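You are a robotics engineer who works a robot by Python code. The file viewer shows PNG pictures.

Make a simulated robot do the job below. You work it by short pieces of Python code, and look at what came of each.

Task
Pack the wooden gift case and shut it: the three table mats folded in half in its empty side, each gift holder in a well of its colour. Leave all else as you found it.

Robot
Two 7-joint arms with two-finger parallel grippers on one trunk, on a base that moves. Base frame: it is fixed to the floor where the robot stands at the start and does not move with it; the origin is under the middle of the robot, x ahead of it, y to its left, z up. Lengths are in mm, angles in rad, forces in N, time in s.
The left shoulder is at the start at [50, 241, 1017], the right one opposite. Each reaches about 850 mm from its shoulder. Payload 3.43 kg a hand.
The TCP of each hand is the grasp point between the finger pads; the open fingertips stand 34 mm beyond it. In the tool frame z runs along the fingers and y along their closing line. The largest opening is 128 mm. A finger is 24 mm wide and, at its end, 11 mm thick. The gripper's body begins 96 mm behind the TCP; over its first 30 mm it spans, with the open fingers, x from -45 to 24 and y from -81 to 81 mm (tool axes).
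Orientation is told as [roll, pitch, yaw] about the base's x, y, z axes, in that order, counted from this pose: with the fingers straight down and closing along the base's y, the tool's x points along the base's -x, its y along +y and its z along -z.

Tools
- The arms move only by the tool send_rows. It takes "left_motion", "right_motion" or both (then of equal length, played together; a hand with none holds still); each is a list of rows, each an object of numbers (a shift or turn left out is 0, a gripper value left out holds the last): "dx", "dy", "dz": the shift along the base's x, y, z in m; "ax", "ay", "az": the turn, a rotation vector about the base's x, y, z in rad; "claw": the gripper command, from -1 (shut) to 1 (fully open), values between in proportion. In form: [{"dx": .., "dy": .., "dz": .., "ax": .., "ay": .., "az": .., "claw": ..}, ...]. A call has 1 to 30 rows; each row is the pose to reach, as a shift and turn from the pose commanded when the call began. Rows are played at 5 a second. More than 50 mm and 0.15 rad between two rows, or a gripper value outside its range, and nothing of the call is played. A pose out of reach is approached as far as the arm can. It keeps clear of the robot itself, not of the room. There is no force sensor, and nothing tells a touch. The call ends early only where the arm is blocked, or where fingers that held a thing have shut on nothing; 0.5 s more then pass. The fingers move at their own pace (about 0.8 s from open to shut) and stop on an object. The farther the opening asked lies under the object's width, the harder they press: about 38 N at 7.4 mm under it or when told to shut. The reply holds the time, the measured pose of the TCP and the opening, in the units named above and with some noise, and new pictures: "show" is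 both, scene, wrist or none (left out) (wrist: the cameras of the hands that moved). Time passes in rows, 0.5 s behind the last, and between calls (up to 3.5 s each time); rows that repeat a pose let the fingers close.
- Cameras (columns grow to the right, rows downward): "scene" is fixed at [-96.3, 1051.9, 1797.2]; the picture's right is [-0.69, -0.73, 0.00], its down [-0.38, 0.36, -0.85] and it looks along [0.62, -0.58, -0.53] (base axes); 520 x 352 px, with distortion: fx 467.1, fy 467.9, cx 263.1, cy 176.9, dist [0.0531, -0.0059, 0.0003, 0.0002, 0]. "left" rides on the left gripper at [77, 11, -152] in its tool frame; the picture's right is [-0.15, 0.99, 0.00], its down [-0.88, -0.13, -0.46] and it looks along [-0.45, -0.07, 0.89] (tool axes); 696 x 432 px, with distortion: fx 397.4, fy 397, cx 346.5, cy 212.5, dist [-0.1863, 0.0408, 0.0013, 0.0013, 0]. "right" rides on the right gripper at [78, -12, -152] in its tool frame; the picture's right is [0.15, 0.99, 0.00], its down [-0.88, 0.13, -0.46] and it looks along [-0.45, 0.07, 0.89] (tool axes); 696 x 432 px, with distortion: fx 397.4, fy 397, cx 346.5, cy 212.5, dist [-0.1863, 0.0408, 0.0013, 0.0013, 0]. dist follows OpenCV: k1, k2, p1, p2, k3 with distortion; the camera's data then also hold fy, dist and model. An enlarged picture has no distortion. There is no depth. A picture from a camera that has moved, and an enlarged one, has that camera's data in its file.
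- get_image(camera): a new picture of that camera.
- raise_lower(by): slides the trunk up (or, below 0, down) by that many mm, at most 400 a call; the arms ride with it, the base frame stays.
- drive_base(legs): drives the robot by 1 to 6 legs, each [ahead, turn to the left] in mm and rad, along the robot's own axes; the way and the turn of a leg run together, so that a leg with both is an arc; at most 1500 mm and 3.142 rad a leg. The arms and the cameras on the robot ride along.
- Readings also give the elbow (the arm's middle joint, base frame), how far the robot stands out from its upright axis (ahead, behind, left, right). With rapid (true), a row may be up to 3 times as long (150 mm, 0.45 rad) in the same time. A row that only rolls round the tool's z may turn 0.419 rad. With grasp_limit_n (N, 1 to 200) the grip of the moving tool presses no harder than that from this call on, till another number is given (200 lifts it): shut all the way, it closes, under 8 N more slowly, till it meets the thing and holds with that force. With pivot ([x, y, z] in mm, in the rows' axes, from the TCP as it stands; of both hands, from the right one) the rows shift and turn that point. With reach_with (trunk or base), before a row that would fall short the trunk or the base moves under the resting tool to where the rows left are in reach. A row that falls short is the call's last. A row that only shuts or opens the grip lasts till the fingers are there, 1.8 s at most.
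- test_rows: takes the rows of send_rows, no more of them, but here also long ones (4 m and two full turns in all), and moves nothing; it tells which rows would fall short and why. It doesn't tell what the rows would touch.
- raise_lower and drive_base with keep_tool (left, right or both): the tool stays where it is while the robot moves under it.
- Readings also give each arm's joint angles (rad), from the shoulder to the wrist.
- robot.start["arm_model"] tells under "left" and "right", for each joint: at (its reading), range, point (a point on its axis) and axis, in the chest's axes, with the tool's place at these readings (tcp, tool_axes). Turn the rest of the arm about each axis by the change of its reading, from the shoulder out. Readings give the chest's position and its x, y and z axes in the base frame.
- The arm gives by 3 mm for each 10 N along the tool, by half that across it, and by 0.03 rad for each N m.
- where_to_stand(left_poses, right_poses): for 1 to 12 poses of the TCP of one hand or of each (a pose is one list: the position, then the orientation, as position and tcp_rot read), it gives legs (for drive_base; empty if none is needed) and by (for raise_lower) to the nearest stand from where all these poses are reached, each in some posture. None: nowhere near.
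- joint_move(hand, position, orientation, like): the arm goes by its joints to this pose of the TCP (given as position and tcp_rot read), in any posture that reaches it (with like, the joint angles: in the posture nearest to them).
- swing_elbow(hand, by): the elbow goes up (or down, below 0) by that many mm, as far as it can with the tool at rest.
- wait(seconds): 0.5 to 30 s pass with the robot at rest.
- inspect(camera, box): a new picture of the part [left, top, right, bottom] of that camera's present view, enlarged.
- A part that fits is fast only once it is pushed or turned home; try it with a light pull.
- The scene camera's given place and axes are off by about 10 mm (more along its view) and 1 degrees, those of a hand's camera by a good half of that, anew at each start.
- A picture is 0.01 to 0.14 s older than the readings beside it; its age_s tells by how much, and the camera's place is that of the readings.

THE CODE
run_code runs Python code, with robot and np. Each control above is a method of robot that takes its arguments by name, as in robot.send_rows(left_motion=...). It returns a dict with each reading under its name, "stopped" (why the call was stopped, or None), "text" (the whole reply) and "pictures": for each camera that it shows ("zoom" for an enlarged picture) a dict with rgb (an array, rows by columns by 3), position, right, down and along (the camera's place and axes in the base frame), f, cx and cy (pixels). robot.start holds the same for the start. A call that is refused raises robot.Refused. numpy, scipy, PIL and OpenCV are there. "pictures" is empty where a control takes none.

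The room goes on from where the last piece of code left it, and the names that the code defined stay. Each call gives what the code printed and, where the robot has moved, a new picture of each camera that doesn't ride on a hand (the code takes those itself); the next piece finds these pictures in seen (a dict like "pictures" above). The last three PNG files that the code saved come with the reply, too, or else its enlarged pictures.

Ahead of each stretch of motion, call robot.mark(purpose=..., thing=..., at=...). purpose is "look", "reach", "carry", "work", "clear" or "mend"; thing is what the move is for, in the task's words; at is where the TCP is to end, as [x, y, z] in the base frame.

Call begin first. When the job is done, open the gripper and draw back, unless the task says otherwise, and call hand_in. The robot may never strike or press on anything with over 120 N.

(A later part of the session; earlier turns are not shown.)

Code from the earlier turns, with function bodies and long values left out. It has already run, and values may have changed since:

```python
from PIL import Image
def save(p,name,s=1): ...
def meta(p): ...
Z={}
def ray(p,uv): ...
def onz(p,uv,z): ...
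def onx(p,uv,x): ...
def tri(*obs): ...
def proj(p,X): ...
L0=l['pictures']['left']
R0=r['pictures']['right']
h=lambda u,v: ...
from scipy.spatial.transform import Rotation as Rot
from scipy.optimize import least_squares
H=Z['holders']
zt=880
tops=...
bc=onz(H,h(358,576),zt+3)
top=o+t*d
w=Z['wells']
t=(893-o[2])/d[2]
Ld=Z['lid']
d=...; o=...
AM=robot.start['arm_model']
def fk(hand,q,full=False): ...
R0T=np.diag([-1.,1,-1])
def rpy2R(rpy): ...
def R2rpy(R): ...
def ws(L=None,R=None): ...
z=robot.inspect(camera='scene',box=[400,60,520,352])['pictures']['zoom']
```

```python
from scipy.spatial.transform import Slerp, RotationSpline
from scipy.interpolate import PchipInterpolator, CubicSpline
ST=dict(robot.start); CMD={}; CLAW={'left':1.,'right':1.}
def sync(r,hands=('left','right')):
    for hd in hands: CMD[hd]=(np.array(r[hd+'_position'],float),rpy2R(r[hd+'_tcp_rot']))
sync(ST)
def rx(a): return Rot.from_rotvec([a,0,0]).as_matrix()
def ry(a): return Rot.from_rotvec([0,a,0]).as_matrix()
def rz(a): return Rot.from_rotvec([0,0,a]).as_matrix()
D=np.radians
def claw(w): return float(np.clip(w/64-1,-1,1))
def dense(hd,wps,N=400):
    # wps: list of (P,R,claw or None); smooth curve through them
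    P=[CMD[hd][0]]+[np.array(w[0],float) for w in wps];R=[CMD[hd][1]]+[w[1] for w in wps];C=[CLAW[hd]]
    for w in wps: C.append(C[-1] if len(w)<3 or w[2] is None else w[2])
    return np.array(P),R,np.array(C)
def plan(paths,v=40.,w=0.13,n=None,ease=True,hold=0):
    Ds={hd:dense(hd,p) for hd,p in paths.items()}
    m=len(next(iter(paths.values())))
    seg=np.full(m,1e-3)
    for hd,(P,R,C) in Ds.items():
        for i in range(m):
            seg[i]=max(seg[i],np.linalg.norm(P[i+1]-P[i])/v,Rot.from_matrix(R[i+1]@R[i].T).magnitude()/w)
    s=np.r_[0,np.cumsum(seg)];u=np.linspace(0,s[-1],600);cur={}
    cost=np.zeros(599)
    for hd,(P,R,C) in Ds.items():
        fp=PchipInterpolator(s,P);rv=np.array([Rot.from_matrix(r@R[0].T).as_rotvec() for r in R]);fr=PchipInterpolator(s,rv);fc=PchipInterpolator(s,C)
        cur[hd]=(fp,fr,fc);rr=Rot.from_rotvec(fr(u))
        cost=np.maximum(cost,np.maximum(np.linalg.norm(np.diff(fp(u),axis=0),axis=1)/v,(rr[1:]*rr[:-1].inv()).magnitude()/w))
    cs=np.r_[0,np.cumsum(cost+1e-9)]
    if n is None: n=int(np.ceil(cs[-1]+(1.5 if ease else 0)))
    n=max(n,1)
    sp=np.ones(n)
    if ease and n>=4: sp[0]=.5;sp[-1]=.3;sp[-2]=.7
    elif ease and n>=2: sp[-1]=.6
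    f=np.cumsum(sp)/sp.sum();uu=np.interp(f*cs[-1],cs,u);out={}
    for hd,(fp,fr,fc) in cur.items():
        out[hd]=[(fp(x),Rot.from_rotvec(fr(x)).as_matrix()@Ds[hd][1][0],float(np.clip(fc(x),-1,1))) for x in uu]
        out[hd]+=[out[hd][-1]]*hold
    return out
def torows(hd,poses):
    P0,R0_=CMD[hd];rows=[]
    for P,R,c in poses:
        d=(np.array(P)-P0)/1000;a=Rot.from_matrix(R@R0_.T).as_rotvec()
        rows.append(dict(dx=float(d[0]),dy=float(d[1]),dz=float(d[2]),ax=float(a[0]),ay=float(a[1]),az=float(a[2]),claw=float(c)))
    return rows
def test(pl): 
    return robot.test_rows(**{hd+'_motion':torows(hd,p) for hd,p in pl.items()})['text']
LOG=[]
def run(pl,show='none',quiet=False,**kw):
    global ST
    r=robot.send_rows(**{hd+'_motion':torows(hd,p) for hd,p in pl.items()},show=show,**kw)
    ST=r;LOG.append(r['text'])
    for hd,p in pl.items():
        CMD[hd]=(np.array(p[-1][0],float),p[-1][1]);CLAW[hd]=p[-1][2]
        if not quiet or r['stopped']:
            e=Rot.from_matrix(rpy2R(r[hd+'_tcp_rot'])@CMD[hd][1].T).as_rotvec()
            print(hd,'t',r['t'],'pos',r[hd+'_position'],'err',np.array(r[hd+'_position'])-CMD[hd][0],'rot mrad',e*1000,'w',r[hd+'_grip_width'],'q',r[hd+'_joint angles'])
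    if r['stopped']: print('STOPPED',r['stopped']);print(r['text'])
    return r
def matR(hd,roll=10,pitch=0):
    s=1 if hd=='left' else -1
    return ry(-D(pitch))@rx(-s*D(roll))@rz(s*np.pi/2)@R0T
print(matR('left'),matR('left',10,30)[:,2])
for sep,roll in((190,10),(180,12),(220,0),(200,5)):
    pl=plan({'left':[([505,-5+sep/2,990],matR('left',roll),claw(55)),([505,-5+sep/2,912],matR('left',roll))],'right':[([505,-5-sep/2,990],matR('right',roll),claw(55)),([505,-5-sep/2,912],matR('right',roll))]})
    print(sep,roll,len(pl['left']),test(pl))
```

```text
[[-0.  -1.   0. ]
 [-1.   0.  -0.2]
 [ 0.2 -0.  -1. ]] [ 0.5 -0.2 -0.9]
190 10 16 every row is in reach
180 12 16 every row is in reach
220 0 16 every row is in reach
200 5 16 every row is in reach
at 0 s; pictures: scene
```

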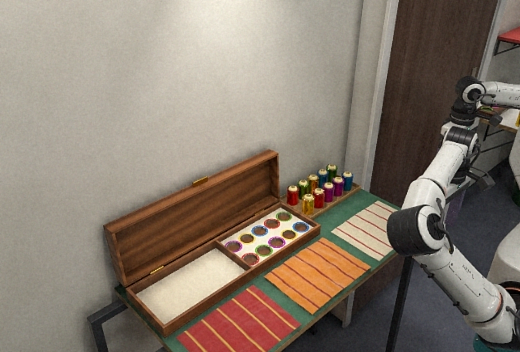

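```python
for sep,roll in((170,10),(150,10),(130,10),(180,0)):
    pl=plan({'left':[([505,-5+sep/2,990],matR('left',roll),claw(55)),([505,-5+sep/2,912],matR('left',roll))],'right':[([505,-5-sep/2,990],matR('right',roll),claw(55)),([505,-5-sep/2,912],matR('right',roll))]})
    print(sep,roll,len(pl['left']),test(pl))
def ik(hand,P,R,base,q0=None):
    bx,by,th,cz=base;Rb=rz(th);Pl=Rb.T@(np.array(P,float)-[bx,by,cz]);Rl=Rb.T@R
    m=AM[hand];lo,hi=np.array(m['range']).T
    q0=np.array(m['at']) if q0 is None else q0
    def f(q):
        p,T=fk(hand,q);mar=np.maximum(0,0.25-np.minimum(q-lo,hi-q))
        return np.r_[(p-Pl),Rot.from_matrix(T@Rl.T).as_rotvec()*300,(q-q0)*0.3,mar*3]
    s=least_squares(f,np.clip(q0,lo+1e-3,hi-1e-3),bounds=(lo,hi))
    return s.x,np.linalg.norm(s.fun[:6]),np.minimum(s.x-lo,hi-s.x).min()
for base in [(150,300,D(15),1137),(170,300,D(20),1137),(170,300,D(25),1137),(150,330,D(15),1137)]:
    print(base)
    for n,hd,P,R in [('red','left',[510,665,912],matR('left')),('red','right',[510,480,912],matR('right')),('or','left',[510,375,912],matR('left')),('or','right',[510,190,912],matR('right')),
        ('in','left',[745,648,985],matR('left',10,30)),('in','right',[745,463,985],matR('right',10,30)),
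        ('h','right',[793,-132,1010],rz(-np.pi/2)@R0T),('w','right',[745,380,1010],rz(-np.pi/2)@R0T)]:
        q,e,mg=ik(hd,P,R,base);print('  ',n,hd,np.round(q,2).tolist(),round(e,1),round(mg,2))
```

```text
170 10 16 every row is in reach
150 10 16 every row is in reach
130 10 16 every row is in reach
180 0 16 every row is in reach
(150, 300, np.float64(0.2617993877991494), 1137)
   red left [2.1, 0.93, -2.25, 1.82, -1.15, 1.2, -1.14] 0.0 0.32
   red right [2.31, -0.17, -2.32, 1.68, -0.63, 0.68, -0.15] 0.0 0.23
   or left [2.3, 0.03, -2.32, 1.86, -0.7, 0.71, -0.68] 0.0 0.25
   or right [2.27, 1.03, -2.32, 2.4, -1.4, 1.07, -0.1] 0.0 0.11
   in left [1.97, 0.57, -2.11, 1.27, -1.13, 0.84, -1.33] 0.0 0.46
   in right [2.17, -0.03, -2.32, 1.33, -1.27, 0.82, -0.12] 0.0 0.24
   h right [2.11, 0.92, -2.32, 0.74, -1.14, 1.61, -1.6] 0.0 0.25
   w right [2.03, -0.01, -2.32, 0.77, -0.72, 1.46, -0.76] 0.0 0.25
(170, 300, np.float64(0.3490658503988659), 1137)
   red left [2.08, 0.83, -2.23, 1.81, -1.12, 1.17, -1.17] 0.0 0.33
   red right [2.36, -0.12, -2.35, 1.81, -0.67, 0.61, -0.03] 0.0 0.22
   or left [2.32, -0.05, -2.29, 1.86, -0.65, 0.69, -0.73] 0.0 0.28
   or right [2.04, 1.26, -2.04, 2.51, -1.49, 1.28, -0.01] 6.4 0.0
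   in left [1.96, 0.48, -2.09, 1.25, -1.1, 0.83, -1.35] 0.0 0.48
   in right [2.22, 0.1, -2.32, 1.52, -1.39, 0.85, 0.04] 0.0 0.25
   h right [2.31, 1.19, -2.32, 1.02, -1.33, 1.66, -1.48] 0.0 0.25
   w right [2.14, 0.17, -2.32, 1.09, -0.76, 1.37, -0.61] 0.0 0.24
(170, 300, np.float64(0.4363323129985824), 1137)
   red left [2.04, 0.69, -2.21, 1.71, -1.06, 1.16, -1.22] 0.0 0.36
   red right [2.35, -0.0, -2.34, 1.9, -0.82, 0.62, 0.13] 0.0 0.22
   or left [2.27, -0.11, -2.22, 1.78, -0.67, 0.75, -0.76] 0.0 0.3
   or right [1.42, 1.41, -1.38, 2.51, -1.5, 1.46, -0.04] 22.3 0.0
   in left [1.91, 0.34, -2.05, 1.12, -1.04, 0.86, -1.43] 0.0 0.51
   in right [2.23, 0.23, -2.32, 1.62, -1.48, 0.9, 0.13] 0.0 0.25
   h right [2.46, 1.37, -2.32, 1.1, -1.49, 1.76, -1.46] 0.0 0.25
   w right [2.19, 0.32, -2.32, 1.23, -0.83, 1.35, -0.54] 0.0 0.24
(150, 330, np.float64(0.2617993877991494), 1137)
   red left [2.11, 0.87, -2.25, 1.86, -1.14, 1.16, -1.06] 0.0 0.32
   red right [2.34, -0.1, -2.34, 1.79, -0.67, 0.64, -0.14] 0.0 0.22
   or left [2.32, -0.07, -2.31, 1.82, -0.61, 0.69, -0.69] 0.0 0.26
   or right [2.28, 1.19, -2.32, 2.42, -1.43, 1.17, -0.2] 0.0 0.09
   in left [1.99, 0.53, -2.12, 1.31, -1.16, 0.82, -1.23] 0.0 0.44
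   in right [2.19, 0.06, -2.32, 1.44, -1.34, 0.81, -0.09] 0.0 0.25
   h right [2.06, 0.91, -2.32, 0.6, -1.12, 1.63, -1.72] 0.0 0.25
   w right [2.08, 0.09, -2.32, 0.91, -0.74, 1.42, -0.75] 0.0 0.25
at 0 s; pictures: scene
```

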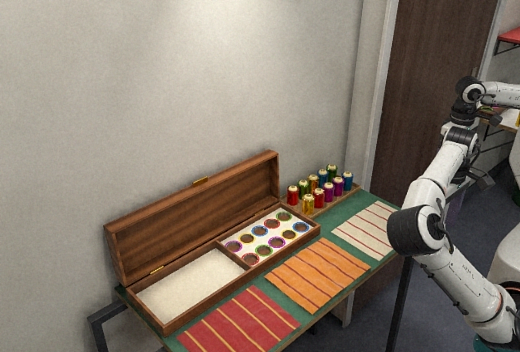

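```python
robot.mark(purpose='reach',thing='cream table mat',at=[507,-5,912])
pl=plan({'left':[([505,92,975],matR('left',12),claw(55))],'right':[([505,-100,975],matR('right',12),claw(55))]})
print(len(pl['left']))
r=run(pl,show='both')
PIC={'L0':L0,'R0':R0}
PIC['L1']=robot.get_image(camera='left')['pictures']['left'];PIC['R1']=robot.get_image(camera='right')['pictures']['right']
save(PIC['L1'],'L1.png',1.5);save(PIC['R1'],'R1.png',1.5)
print(r['text'])
```

```text
14
left t 3.6 pos [505.5, 92.2, 974.6] err [ 0.5  0.2 -0.4] rot mrad [-1.6  2.9  1.6] w 54.0 q [2.297, 0.37, -2.126, 1.339, -0.71, 1.386, -0.827]
right t 3.6 pos [505.2, -100.1, 974.6] err [ 0.2 -0.1 -0.4] rot mrad [-0.4  0.  -0.2] w 54.0 q [2.332, 0.372, -2.183, 1.351, -0.672, 1.365, -0.862]
t: 3.6
left_position: [505.5, 92.2, 974.6]
left_tcp_rot: [0.003, 0.211, 1.573]
left_grip_width: 54.0
left_joint angles: [2.297, 0.37, -2.126, 1.339, -0.71, 1.386, -0.827]
left_elbow: [278.0, 338.0, 1205.0]
right_position: [505.2, -100.1, 974.6]
right_tcp_rot: [0.0, 0.209, -1.571]
right_grip_width: 54.0
right_joint angles: [2.332, 0.372, -2.183, 1.351, -0.672, 1.365, -0.862]
right_elbow: [272.0, -338.0, 1212.0]
left joints allow a turn about the tool's z of: [2.269, -4.014]
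right joints allow a turn about the tool's z of: [4.014, -2.269]
trunk travel left (down, up): [-188.0, 213.0]
robot x, y, heading: [-1.8, -3.8, 0.002]
stands out: [570.0, 280.0, 410.0, 410.0]
chest position: [0.1, -0.1, 1017.4]
chest axes: [[1.0, 0.0, -0.0001], [0.0, 1.0, 0.0001], [0.0001, -0.0001, 1.0]]
at 4 s; pictures: scene, L1.png, R1.png
```

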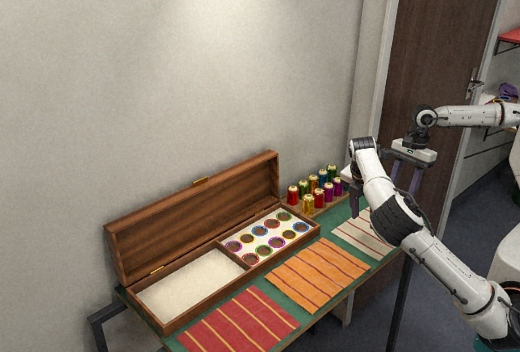

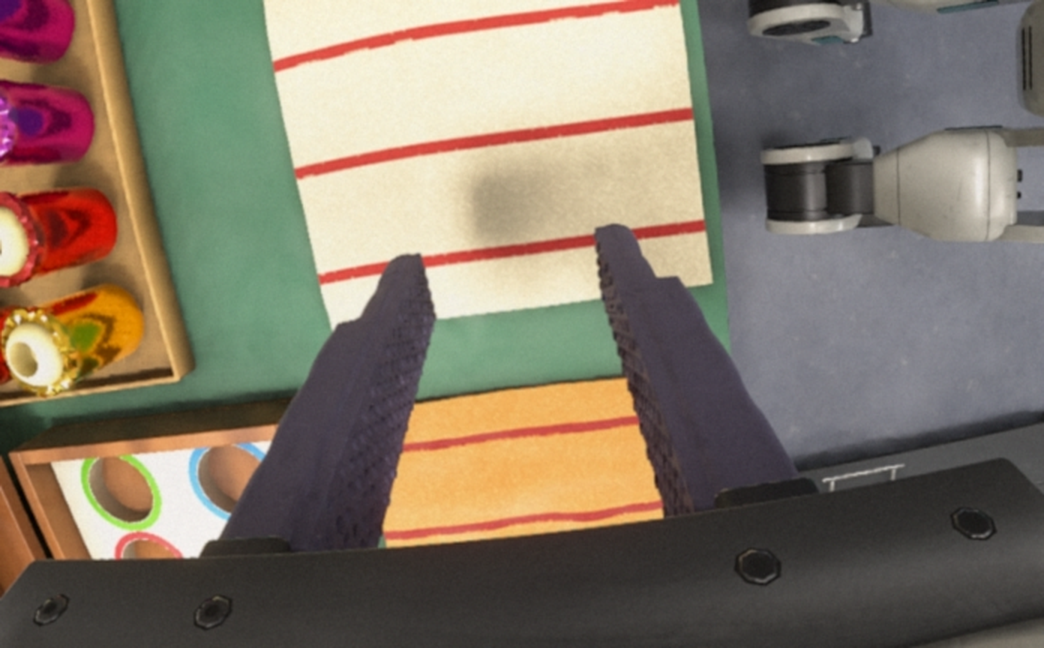

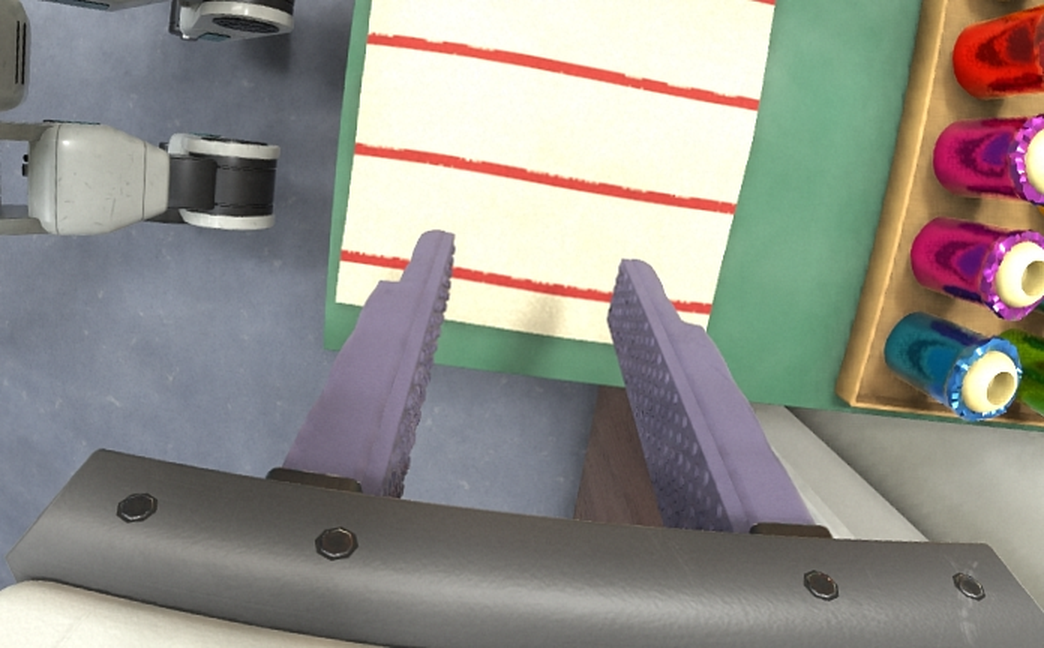

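```python
for k in Z: PIC['S_'+k if k!='r0' else 'R0z']=Z[k]
def camname(k): return {'S':'scene','L':'left','R':'right'}[k[0]]
CORR={c:np.zeros(6) for c in('scene','left','right')}
def corr(p,c):
    M=np.array([p['right'],p['down'],p['along']],float).T
    U,_,Vt=np.linalg.svd(M);M=U@Vt
    M2=M@Rot.from_rotvec(c[3:]/1000).as_matrix();q=dict(p)
    q['position']=np.array(p['position'])+M@c[:3];q['right'],q['down'],q['along']=M2.T;return q
def C(k): return corr(PIC[k],CORR[camname(k)])
OBS=[]
def add(k,s,d,sig=0.7):
    for n,(u,v) in d.items(): OBS.append((k,n,((u+.5)/s-.5,(v+.5)/s-.5),sig))
add('L1',1.5,dict(s3f=(274,67),s3n=(679,1),s4f=(296,174),s4n=(692,114),s5f=(320,279),s5n=(704,226),cNP=(712,283),wB0=(120,491),hy2=(26,358)),.8)
add('R1',1.5,dict(s3n=(367,38),s3f=(758,105),s2n=(355,148),s2f=(734,209),s1n=(340,255),s1f=(711,308),cNM=(336,302),hb2=(1002,386)),.8)
add('R0z',1.5,dict(cNM=(360,113),cNP=(798,181),cFM=(304,382),s1n=(403,121),s1f=(340,387),s2n=(491,137),s2f=(413,397),s3n=(579,150),s3f=(486,408),s4n=(667,163),s4f=(559,416),s5n=(751,176),oNM=(872,190),wF4=(1003,554)),1)
add('L0',1,dict(s5n=(359,241),s4n=(310,247),s3n=(262,254),s2n=(216,260),cNP=(386,237),oNM=(428,230),oNP=(656,198)),1)
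add('S_m1',2,dict(cFM=(660,122),s1f=(630,143),s2f=(557,188),s3f=(482,235),s4f=(411,284),s5f=(333,336),cNP=(668,595),s5n=(710,556),oNM=(608,643)),1)
add('S_m2',2,dict(oNP=(484,633)),1)
add('S_wells',2,dict(wB0=(668,208),wF4=(405,540)),1)
add('S_holders',2,dict(hy2=(365,428),hb2=(733,215)),1)
GROUPS=[(['s1n','s2n','s3n','s4n','s5n','s1f','s2f','s3f','s4f','s5f','cNP','cNM','cFM'],0.7),(['wB0','wF4'],.1),(['hy2','hb2'],.1)]
PT={}
def BA(verbose=True):
    names=sorted({o[1] for o in OBS});ix={n:i for i,n in enumerate(names)}
    X0=[]
    for n in names:
        ob=[(C(o[0]),o[2]) for o in OBS if o[1]==n]
        X0.append(PT[n] if n in PT else (tri(*ob)[0] if len(ob)>1 else onz(*ob[0],890)))
    cams=['scene','left','right'];pri=np.array([[8,8,14,14,14,14],[4,4,4,7,7,7],[4,4,4,7,7,7]],float)
    keys=sorted({o[0] for o in OBS});by={k:[o for o in OBS if o[0]==k] for k in keys}
    hk=[k for k in keys if k[0]!='S']
    def f(x,det=False):
        cc=x[:18].reshape(3,6);ee=x[18:18+6*len(hk)].reshape(-1,6);X=x[18+6*len(hk):].reshape(-1,3);res=[(cc/pri).ravel(),(ee/[.4,.4,.4,1,1,1]).ravel()];dd={}
        for k in keys:
            c=cc[cams.index(camname(k))]+(ee[hk.index(k)] if k in hk else 0)
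            p=corr(PIC[k],c);ob=by[k]
            e=proj(p,X[[ix[o[1]] for o in ob]])-np.array([o[2] for o in ob]);dd[k]=e
            res.append((e/np.array([o[3] for o in ob])[:,None]).ravel())
        for g,s in GROUPS:
            z=X[[ix[n] for n in g if n in ix],2];res.append((z-z.mean())/s)
        return dd if det else np.concatenate(res)
    s=least_squares(f,np.r_[np.array([CORR[c] for c in cams]).ravel(),np.zeros(6*len(hk)),np.array(X0).ravel()],loss='soft_l1',f_scale=2)
    sd=np.sqrt(np.diag(np.linalg.pinv(s.jac.T@s.jac)));o=18+6*len(hk)
    for i,c in enumerate(cams): CORR[c]=s.x[6*i:6*i+6];print(c,CORR[c],'sd',sd[6*i:6*i+6])
    for n,i in ix.items():
        PT[n]=s.x[o+3*i:o+3*i+3]
        if verbose: print(n,PT[n],sd[o+3*i:o+3*i+3])
    for k,e in f(s.x,True).items(): print(k,'rms %.2f max %.2f'%(np.sqrt((e**2).mean()),np.abs(e).max()),end='; ')
BA()
def toolpt(k,uv,z,r,hd):
    p=C(k);o,d=ray(p,uv);T=rpy2R(r[hd+'_tcp_rot']);o=T.T@(o-np.array(r[hd+'_position']));d=T.T@d;return o+d*(z-o[2])/d[2]
print()
print(toolpt('L1',(419/1.5,255/1.5),34,r,'left'),toolpt('L1',(596/1.5,228/1.5),34,r,'left'),toolpt('L1',(436/1.5,317/1.5),34,r,'left'))
print(toolpt('R1',(453/1.5,234/1.5),34,r,'right'),toolpt('R1',(622/1.5,259/1.5),34,r,'right'),toolpt('R1',(609/1.5,316/1.5),34,r,'right'))
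```

```text
scene [-4.1  5.8 -1.6 -7.7 -5.  -2.6] sd [6.1 5.7 6.3 3.9 3.7 4.2]
left [1.7 1.4 4.1 0.3 2.2 3. ] sd [1.7 1.8 3.1 5.1 4.5 3.3]
right [-4.8 -0.2 -4.4 -0.8  3.4 -5.2] sd [1.4 1.5 3.2 3.7 3.5 2.8]
cFM [ 601.2 -133.4  866.9] [1.3 1.1 2.9]
cNM [ 419.9 -132.9  867.1] [0.8 0.8 2.9]
cNP [420.2 117.8 867.3] [0.8 0.7 2.9]
hb2 [ 723.  -111.7  933.1] [1.7 1.1 3.3]
hy2 [720.7  92.7 933.1] [1.5 1.3 3.3]
oNM [418.1 159.  870.6] [0.9 0.9 3. ]
oNP [417.1 408.7 870.3] [1.4 1.6 3.5]
s1f [ 601.1 -109.9  867.2] [1.  0.8 2.9]
s1n [ 420.3 -109.6  867.3] [0.8 0.7 2.9]
s2f [602.2 -60.4 867. ] [0.9 0.8 2.9]
s2n [422.3 -59.6 867.2] [0.8 0.7 2.9]
s3f [603.9 -10.2 867. ] [0.8 0.7 2.9]
s3n [421.9  -9.6 867.1] [0.7 0.6 2.9]
s4f [602.6  39.8 867.6] [0.9 0.8 3. ]
s4n [421.8  40.5 867.1] [0.8 0.7 2.9]
s5f [602.   89.8 867.4] [0.9 0.9 3. ]
s5n [421.6  90.4 867.6] [0.8 0.7 2.9]
wB0 [742.3 184.3 883.5] [1.5 1.5 3.4]
wF4 [666.4 395.4 883.5] [1.6 2.  3.4]
L0 rms 0.43 max 0.85; L1 rms 0.32 max 0.58; R0z rms 0.34 max 0.81; R1 rms 0.23 max 0.44; S_holders rms 0.47 max 0.57; S_m1 rms 0.40 max 0.82; S_m2 rms 0.28 max 0.32; S_wells rms 0.31 max 0.54; 
[  9.  -30.3  34. ] [ 9.5 28.4 34. ] [-14.4 -29.5  34. ]
[ 10.7 -28.3  34. ] [10.6 29.9 34. ] [-11.5  30.2  34. ]
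at 4 s; pictures: none, as the robot has not moved
```

```python
robot.mark(purpose='reach',thing='cream table mat',at=[511,-8,901])
pl=plan({'left':[([511.5,86,901],matR('left',12))],'right':[([511.5,-102,901],matR('right',12))]},v=25)
r=run(pl,show='wrist')
save(r['pictures']['left'],'L.png',1.5);save(r['pictures']['right'],'R.png',1.5)
```

```text
left t 5.1 pos [511.5, 86.1, 900.6] err [ 0.   0.1 -0.4] rot mrad [-1.6  2.9  1.6] w 54.0 q [2.204, 0.367, -2.189, 1.426, -0.764, 1.211, -0.813]
right t 5.1 pos [511.1, -102.1, 900.6] err [-0.4 -0.1 -0.4] rot mrad [ 1.6 -0.  -0.2] w 54.0 q [2.203, 0.414, -2.178, 1.449, -0.794, 1.223, -0.822]
at 5 s; pictures: scene, L.png, R.png
```

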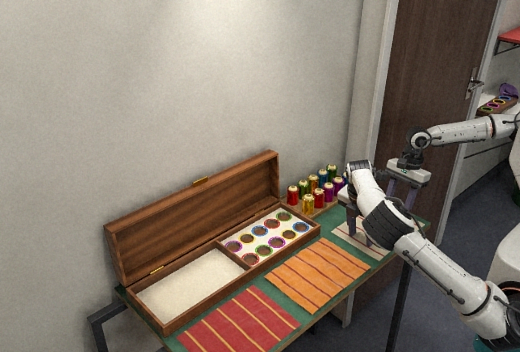

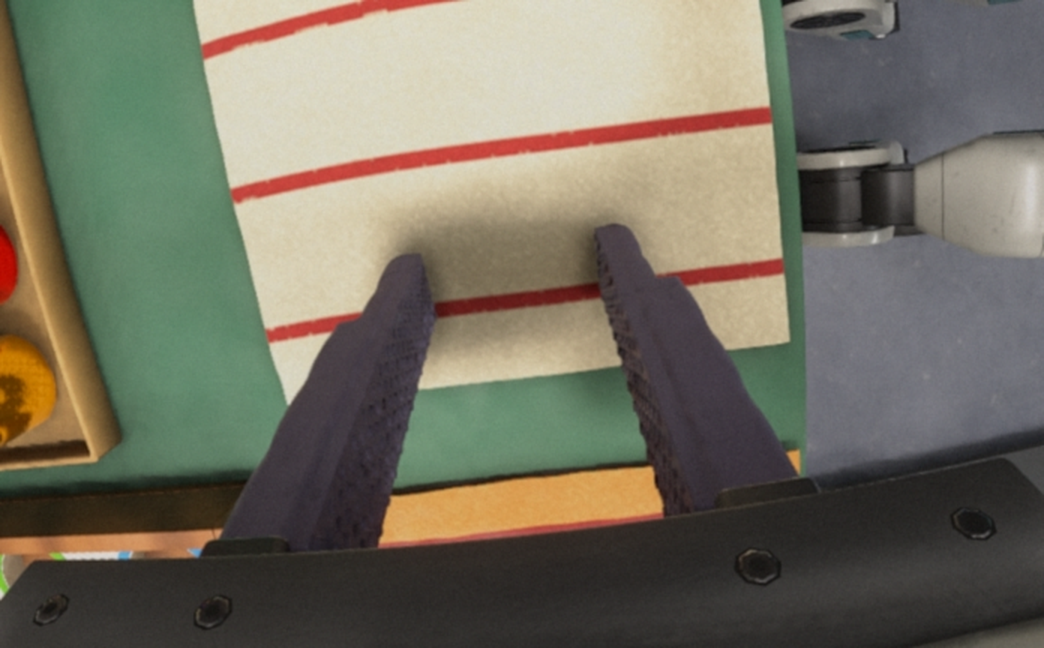

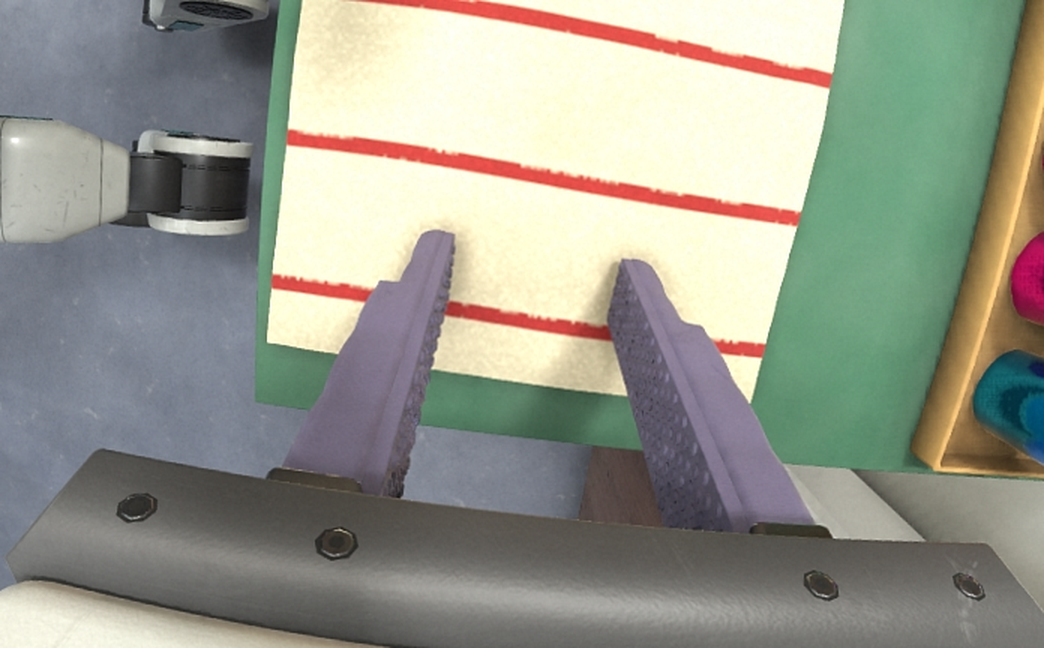

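```python
PIC['L2']=r['pictures']['left'];PIC['R2']=r['pictures']['right']
add('L2',1.5,dict(s3f=(203,52),s4f=(234,196),s4n=(770,115),s5f=(268,336),s5n=(783,266),cNP=(790,342)),.8)
add('R2',1.5,dict(s3f=(831,79),s2n=(288,137),s2f=(799,218),s1n=(273,282),s1f=(763,349),cNM=(267,342)),.8)
BA()
print()
print(toolpt('L2',(419/1.5,255/1.5),34,r,'left'),toolpt('L2',(596/1.5,228/1.5),34,r,'left'),toolpt('L2',(436/1.5,317/1.5),34,r,'left'))
print(toolpt('R2',(453/1.5,234/1.5),34,r,'right'),toolpt('R2',(622/1.5,259/1.5),34,r,'right'),toolpt('R2',(609/1.5,316/1.5),34,r,'right'))
z=robot.inspect(camera='scene',box=[330,190,430,260])['pictures']['zoom'];save(z,'b.png',2)
z=robot.inspect(camera='right',box=[250,130,470,260])['pictures']['zoom'];save(z,'c.png',1.5)
```

```text
scene [-3.9  5.7 -1.4 -8.1 -5.1 -3.4] sd [6.  5.6 6.  3.8 3.6 4.1]
left [ 2.   0.9  5.  -0.4  1.1  2.5] sd [1.5 1.5 3.1 4.3 4.  3.2]
right [-5.3 -0.2 -3.8 -0.4  4.5 -5.6] sd [1.3 1.3 3.1 3.3 3.2 2.7]
cFM [ 601.2 -133.3  866.7] [1.2 1.  3. ]
cNM [ 419.8 -132.9  866.9] [0.8 0.7 3. ]
cNP [419.9 117.7 867.2] [0.7 0.7 2.9]
hb2 [ 723.1 -111.7  932.7] [1.7 1.1 3.3]
hy2 [720.6  92.7 932.7] [1.4 1.3 3.3]
oNM [418.  158.8 870.4] [0.9 0.9 3. ]
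oNP [417.1 408.1 869.5] [1.4 1.5 3.4]
s1f [ 600.9 -110.   867. ] [0.9 0.7 3. ]
s1n [ 420.7 -109.9  867. ] [0.8 0.6 3. ]
s2f [602.3 -60.3 866.8] [0.9 0.7 3. ]
s2n [422.5 -59.7 866.8] [0.7 0.6 2.9]
s3f [603.8 -10.1 866.8] [0.8 0.7 3. ]
s3n [422.   -9.7 866.7] [0.7 0.6 2.9]
s4f [602.4  39.8 867.3] [0.8 0.8 3. ]
s4n [422.   40.3 866.7] [0.7 0.6 2.9]
s5f [601.8  90.  867.2] [0.8 0.8 3. ]
s5n [421.5  90.3 867.4] [0.7 0.6 2.9]
wB0 [742.  184.3 883.2] [1.4 1.4 3.4]
wF4 [666.  395.5 883.2] [1.6 1.9 3.4]
L0 rms 0.46 max 0.87; L1 rms 0.30 max 0.61; L2 rms 0.26 max 0.57; R0z rms 0.39 max 0.89; R1 rms 0.34 max 0.56; R2 rms 0.27 max 0.47; S_holders rms 0.54 max 0.68; S_m1 rms 0.39 max 0.84; S_m2 rms 0.28 max 0.32; S_wells rms 0.25 max 0.45; 
[  9.3 -30.   34. ] [ 9.7 28.4 34. ] [-14.  -29.3  34. ]
[ 10.5 -28.3  34. ] [10.4 29.7 34. ] [-11.7  30.1  34. ]
at 5 s; pictures: b.png, c.png
```

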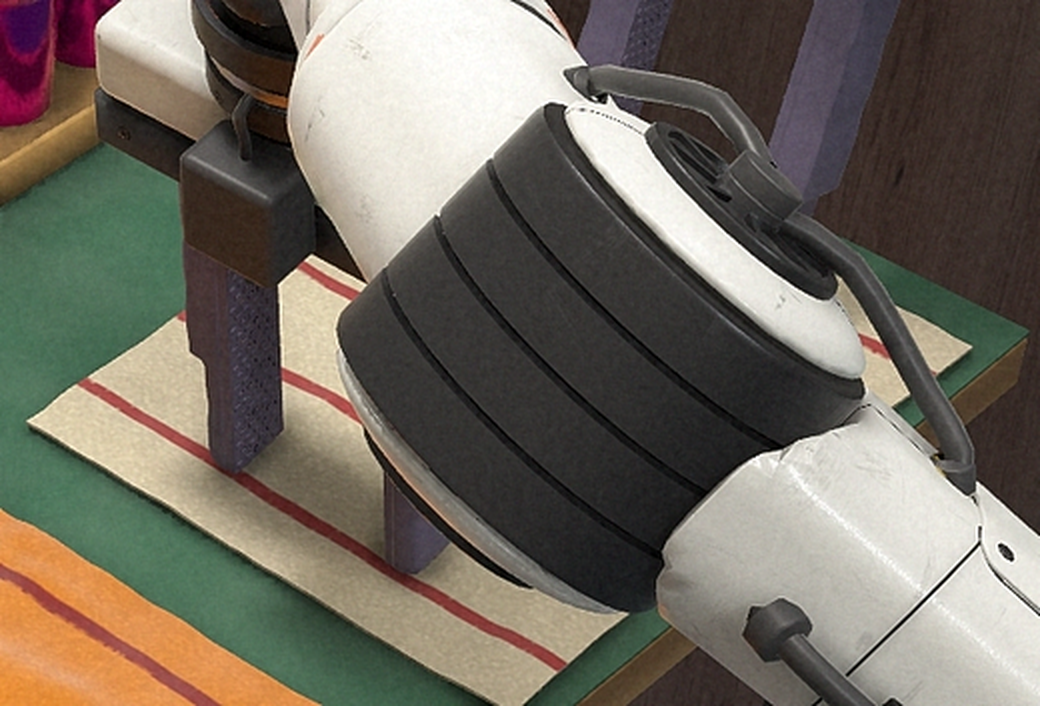

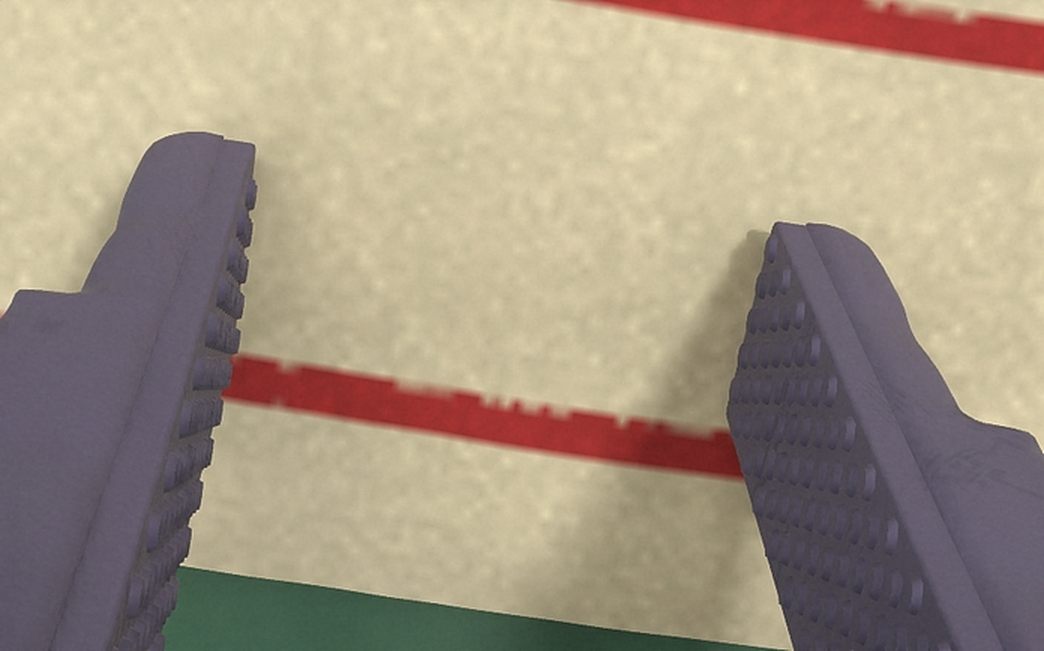

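```python
pl=plan({'left':[([511.5,86,897],matR('left',12))],'right':[([511.5,-102,897],matR('right',12))]},n=1)
r=run(pl,show='wrist')
z=robot.inspect(camera='right',box=[250,130,470,260])['pictures']['zoom'];save(z,'c.png',1.5)
z=robot.inspect(camera='left',box=[230,130,450,260])['pictures']['zoom'];save(z,'b.png',1.5)
```

```text
left t 5.7 pos [511.3, 86.0, 897.5] err [-0.2  0.   0.5] rot mrad [-1.6  2.   1.8] w 54.0 q [2.201, 0.367, -2.189, 1.431, -0.768, 1.204, -0.812]
right t 5.7 pos [511.4, -101.9, 897.1] err [-0.1  0.1  0.1] rot mrad [ 1.6 -0.  -0.2] w 54.0 q [2.196, 0.414, -2.18, 1.45, -0.799, 1.218, -0.822]
at 6 s; pictures: scene, c.png, b.png
```

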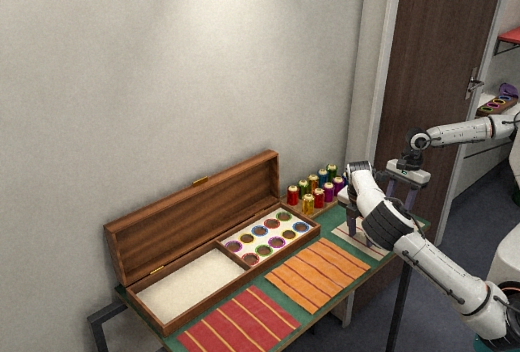

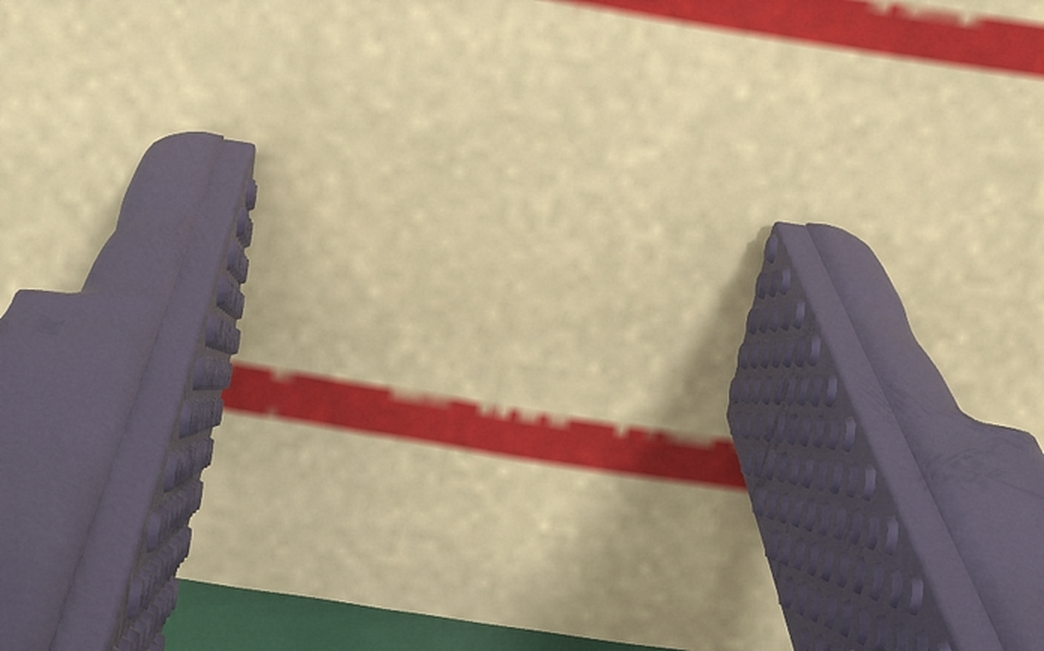

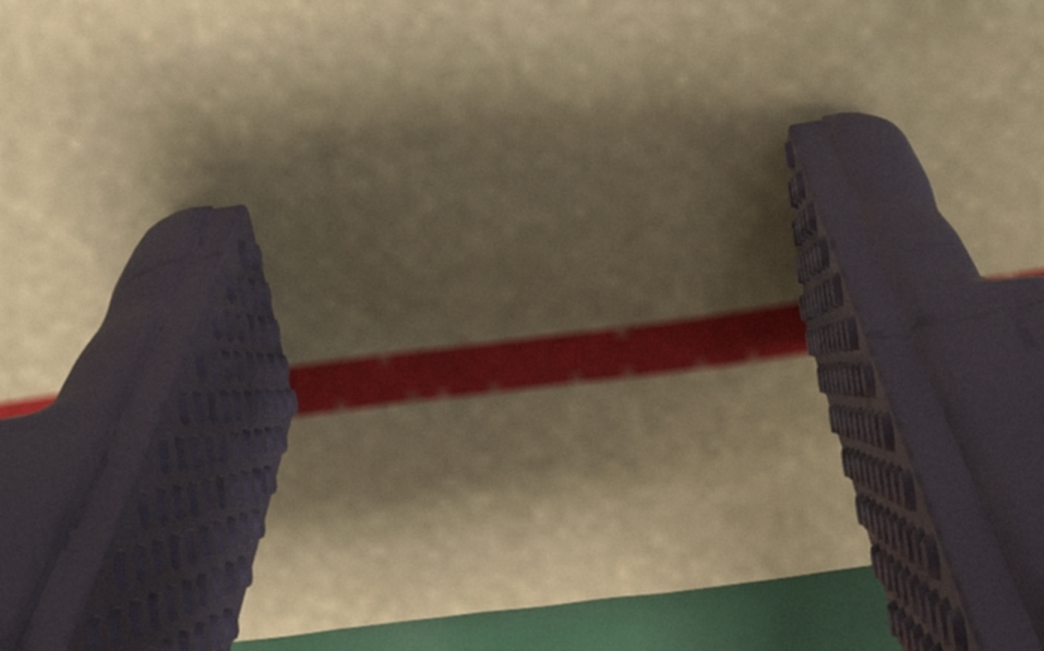

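```python
robot.mark(purpose='work',thing='cream table mat',at=[511,-8,895])
def seq(hd,lst): return [(np.array(P,float),R,c) for P,R,c in lst]
pl={hd:seq(hd,[([511.5,y,894.5],matR(hd,12),c) for c in (claw(55),claw(40),claw(22),-1,-1)]) for hd,y in(('left',86),('right',-102))}
r=run(pl,show='wrist')
save(r['pictures']['left'],'L.png',1.5);save(r['pictures']['right'],'R.png',1.5)
z=robot.inspect(camera='scene',box=[330,190,430,260])['pictures']['zoom'];save(z,'b.png',2)
```

```text
left t 12.8 pos [511.3, 85.7, 897.3] err [-0.2 -0.3  2.8] rot mrad [-8.6 -0.   3.2] w 2.0 q [2.197, 0.372, -2.187, 1.435, -0.771, 1.199, -0.81]
right t 12.8 pos [510.6, -102.0, 896.9] err [-0.9  0.   2.4] rot mrad [ 6.6 -1.9  1.4] w 2.8 q [2.194, 0.419, -2.178, 1.456, -0.799, 1.213, -0.824]
at 13 s; pictures: scene, L.png, R.png, b.png
```

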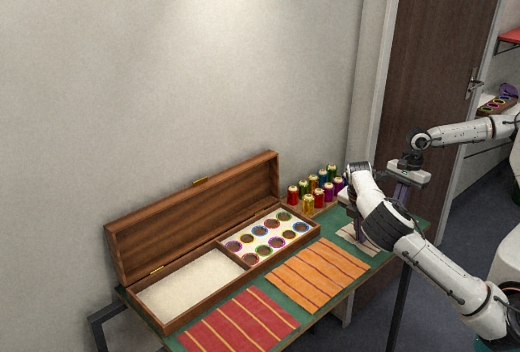

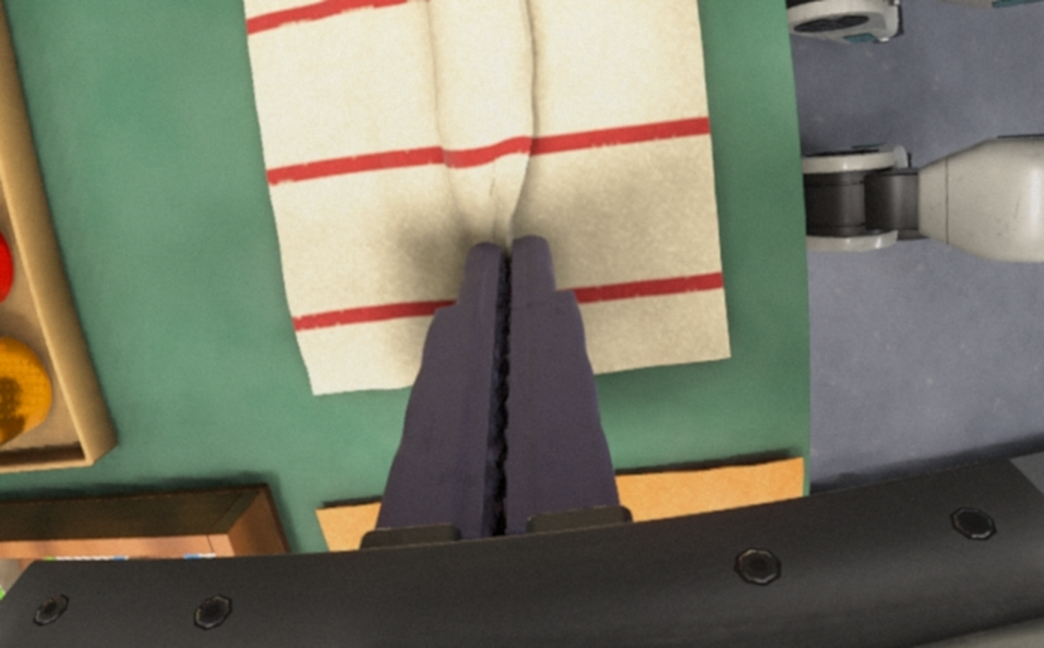

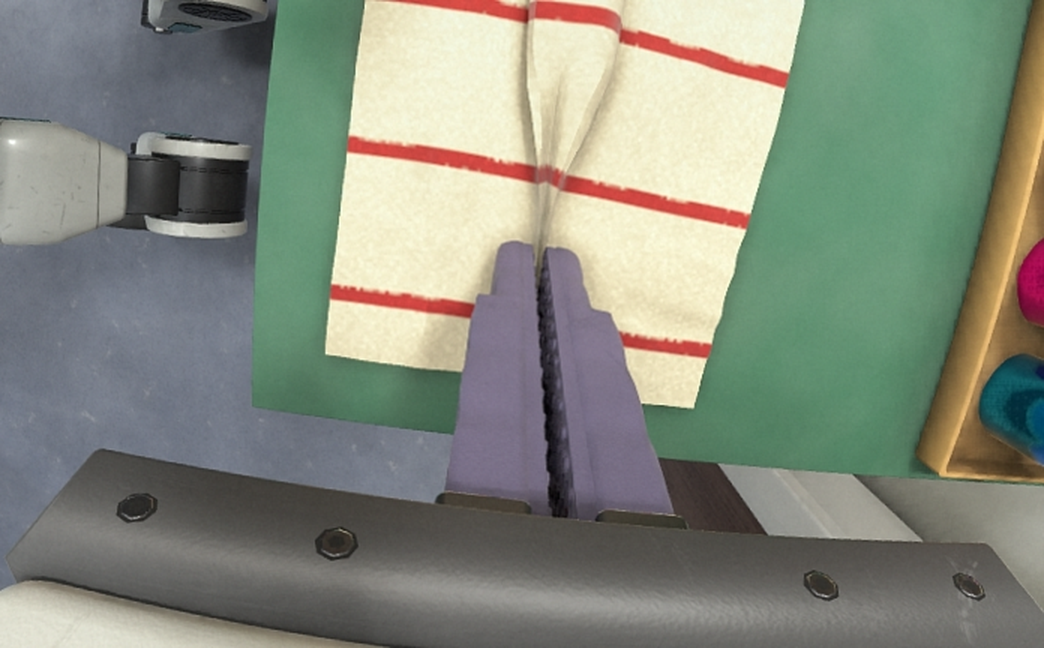

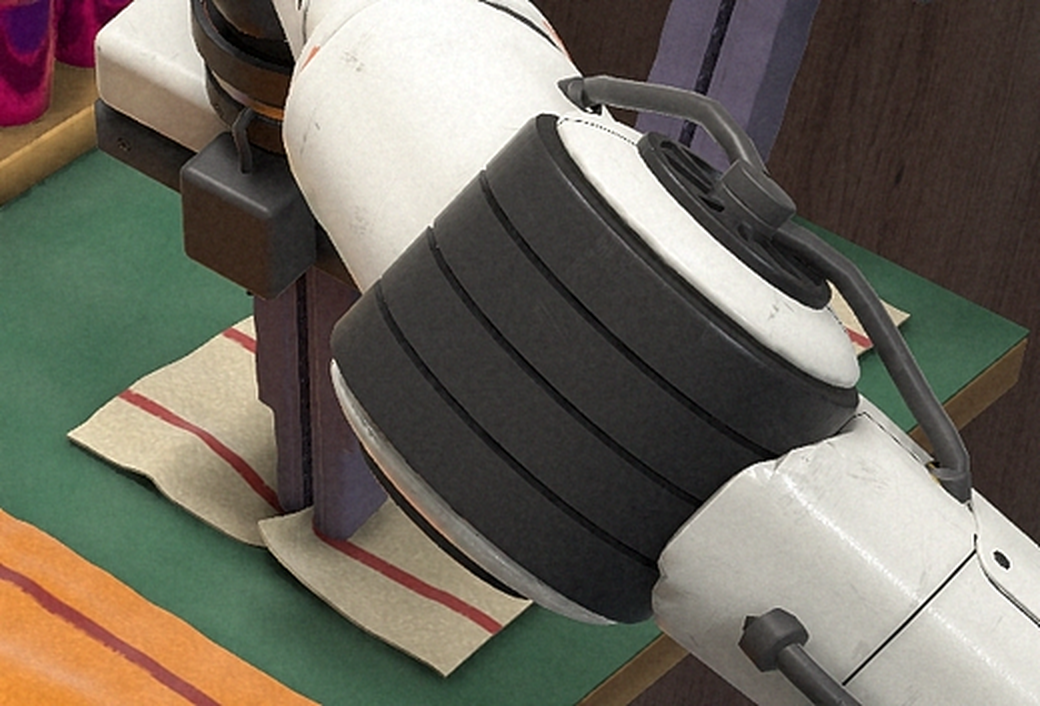

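```python
robot.mark(purpose='work',thing='cream table mat',at=[511,-8,1065])
pl=plan({'left':[([511.5,86,955],matR('left',12))],'right':[([511.5,-102,955],matR('right',12))]},v=20)
r=run(pl)
r=robot.raise_lower(by=110);ST=r;print(r['text'])
sync(r)
a=robot.get_image(camera='left')['pictures']['left'];b=robot.get_image(camera='right')['pictures']['right']
Image.fromarray(np.vstack([a['rgb'],b['rgb']])).save('LR.png')
z=robot.inspect(camera='scene',box=[310,130,450,260])['pictures']['zoom'];save(z,'b.png',2)
```

```text
left t 14.2 pos [510.9, 86.1, 955.2] err [-0.6  0.1  0.2] rot mrad [-5.6  1.9  2.8] w 2.0 q [2.274, 0.351, -2.154, 1.346, -0.707, 1.333, -0.833]
right t 14.2 pos [511.5, -102.2, 955.3] err [ 0.  -0.2  0.3] rot mrad [ 5.6 -2.   1.4] w 2.8 q [2.255, 0.405, -2.119, 1.361, -0.757, 1.358, -0.836]
t: 16.2
left_position: [511.5, 86.3, 1064.0]
left_tcp_rot: [0.002, 0.215, 1.574]
left_grip_width: 2.0
left_joint angles: [2.272, 0.351, -2.154, 1.344, -0.709, 1.333, -0.833]
left_elbow: [284.0, 332.0, 1309.0]
right_position: [511.6, -101.6, 1064.1]
right_tcp_rot: [0.0, 0.213, -1.571]
right_grip_width: 2.8
right_joint angles: [2.269, 0.394, -2.142, 1.36, -0.735, 1.349, -0.846]
right_elbow: [281.0, -345.0, 1306.0]
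trunk travel left (down, up): [-298.0, 103.0]
robot x, y, heading: [-1.8, -3.8, 0.002]
stands out: [580.0, 280.0, 410.0, 420.0]
chest position: [0.2, -0.0, 1126.3]
chest axes: [[1.0, 0.0, -0.0003], [0.0, 1.0, 0.0], [0.0003, 0.0, 1.0]]
at 17 s; pictures: scene, LR.png, b.png
```

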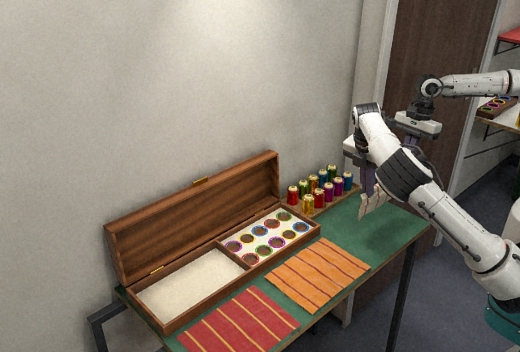

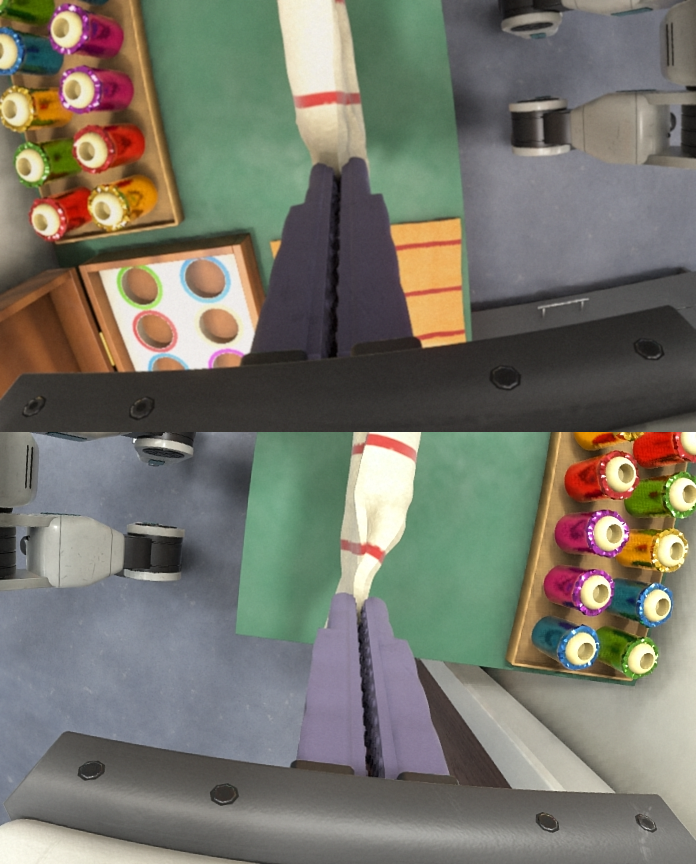

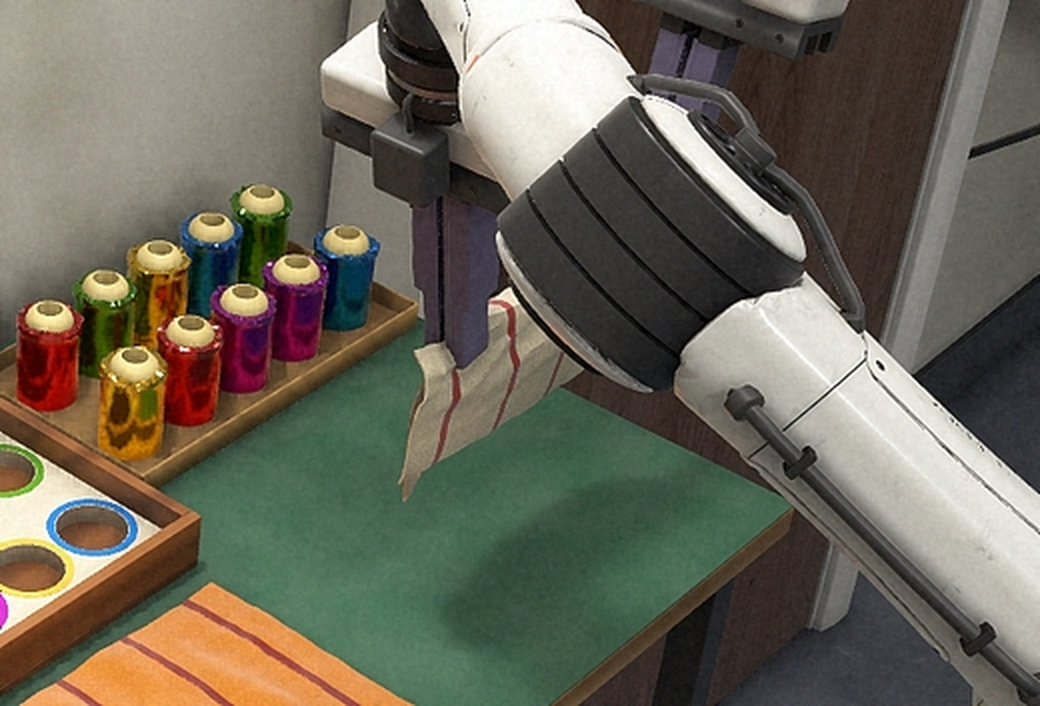

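```python
PIC['L3']=a;PIC['R3']=b
PIC['S_h2']=z
robot.mark(purpose='carry',thing='cream table mat',at=[650,420,1065])
r=robot.drive_base(legs=[[0,1.126],[349,0],[0,-0.917]]);ST=r;print(r['text'])
sync(r)
a=robot.get_image(camera='left')['pictures']['left'];b=robot.get_image(camera='right')['pictures']['right']
PIC['L4']=a;PIC['R4']=b
save(a,'L.png',1.5);save(b,'R.png',1.5)
z=robot.inspect(camera='scene',box=[90,140,330,340])['pictures']['zoom'];save(z,'b.png',2)
```

```text
t: 24.1
left_position: [631.4, 508.7, 1064.8]
left_tcp_rot: [0.0, 0.215, 1.779]
left_grip_width: 2.0
left_joint angles: [2.271, 0.354, -2.147, 1.342, -0.712, 1.339, -0.841]
left_elbow: [357.0, 701.0, 1309.0]
right_position: [671.4, 324.5, 1064.7]
right_tcp_rot: [0.002, 0.21, -1.354]
right_grip_width: 2.8
right_joint angles: [2.269, 0.393, -2.14, 1.36, -0.74, 1.351, -0.845]
right_elbow: [498.0, 38.0, 1306.0]
trunk travel left (down, up): [-297.0, 104.0]
robot x, y, heading: [148.0, 316.7, 0.214]
stands out: [580.0, 280.0, 410.0, 420.0]
chest position: [150.1, 315.4, 1126.2]
chest axes: [[0.9772, 0.2123, 0.0], [-0.2123, 0.9772, -0.0002], [0.0, 0.0002, 1.0]]
at 24 s; pictures: scene, L.png, R.png, b.png
```

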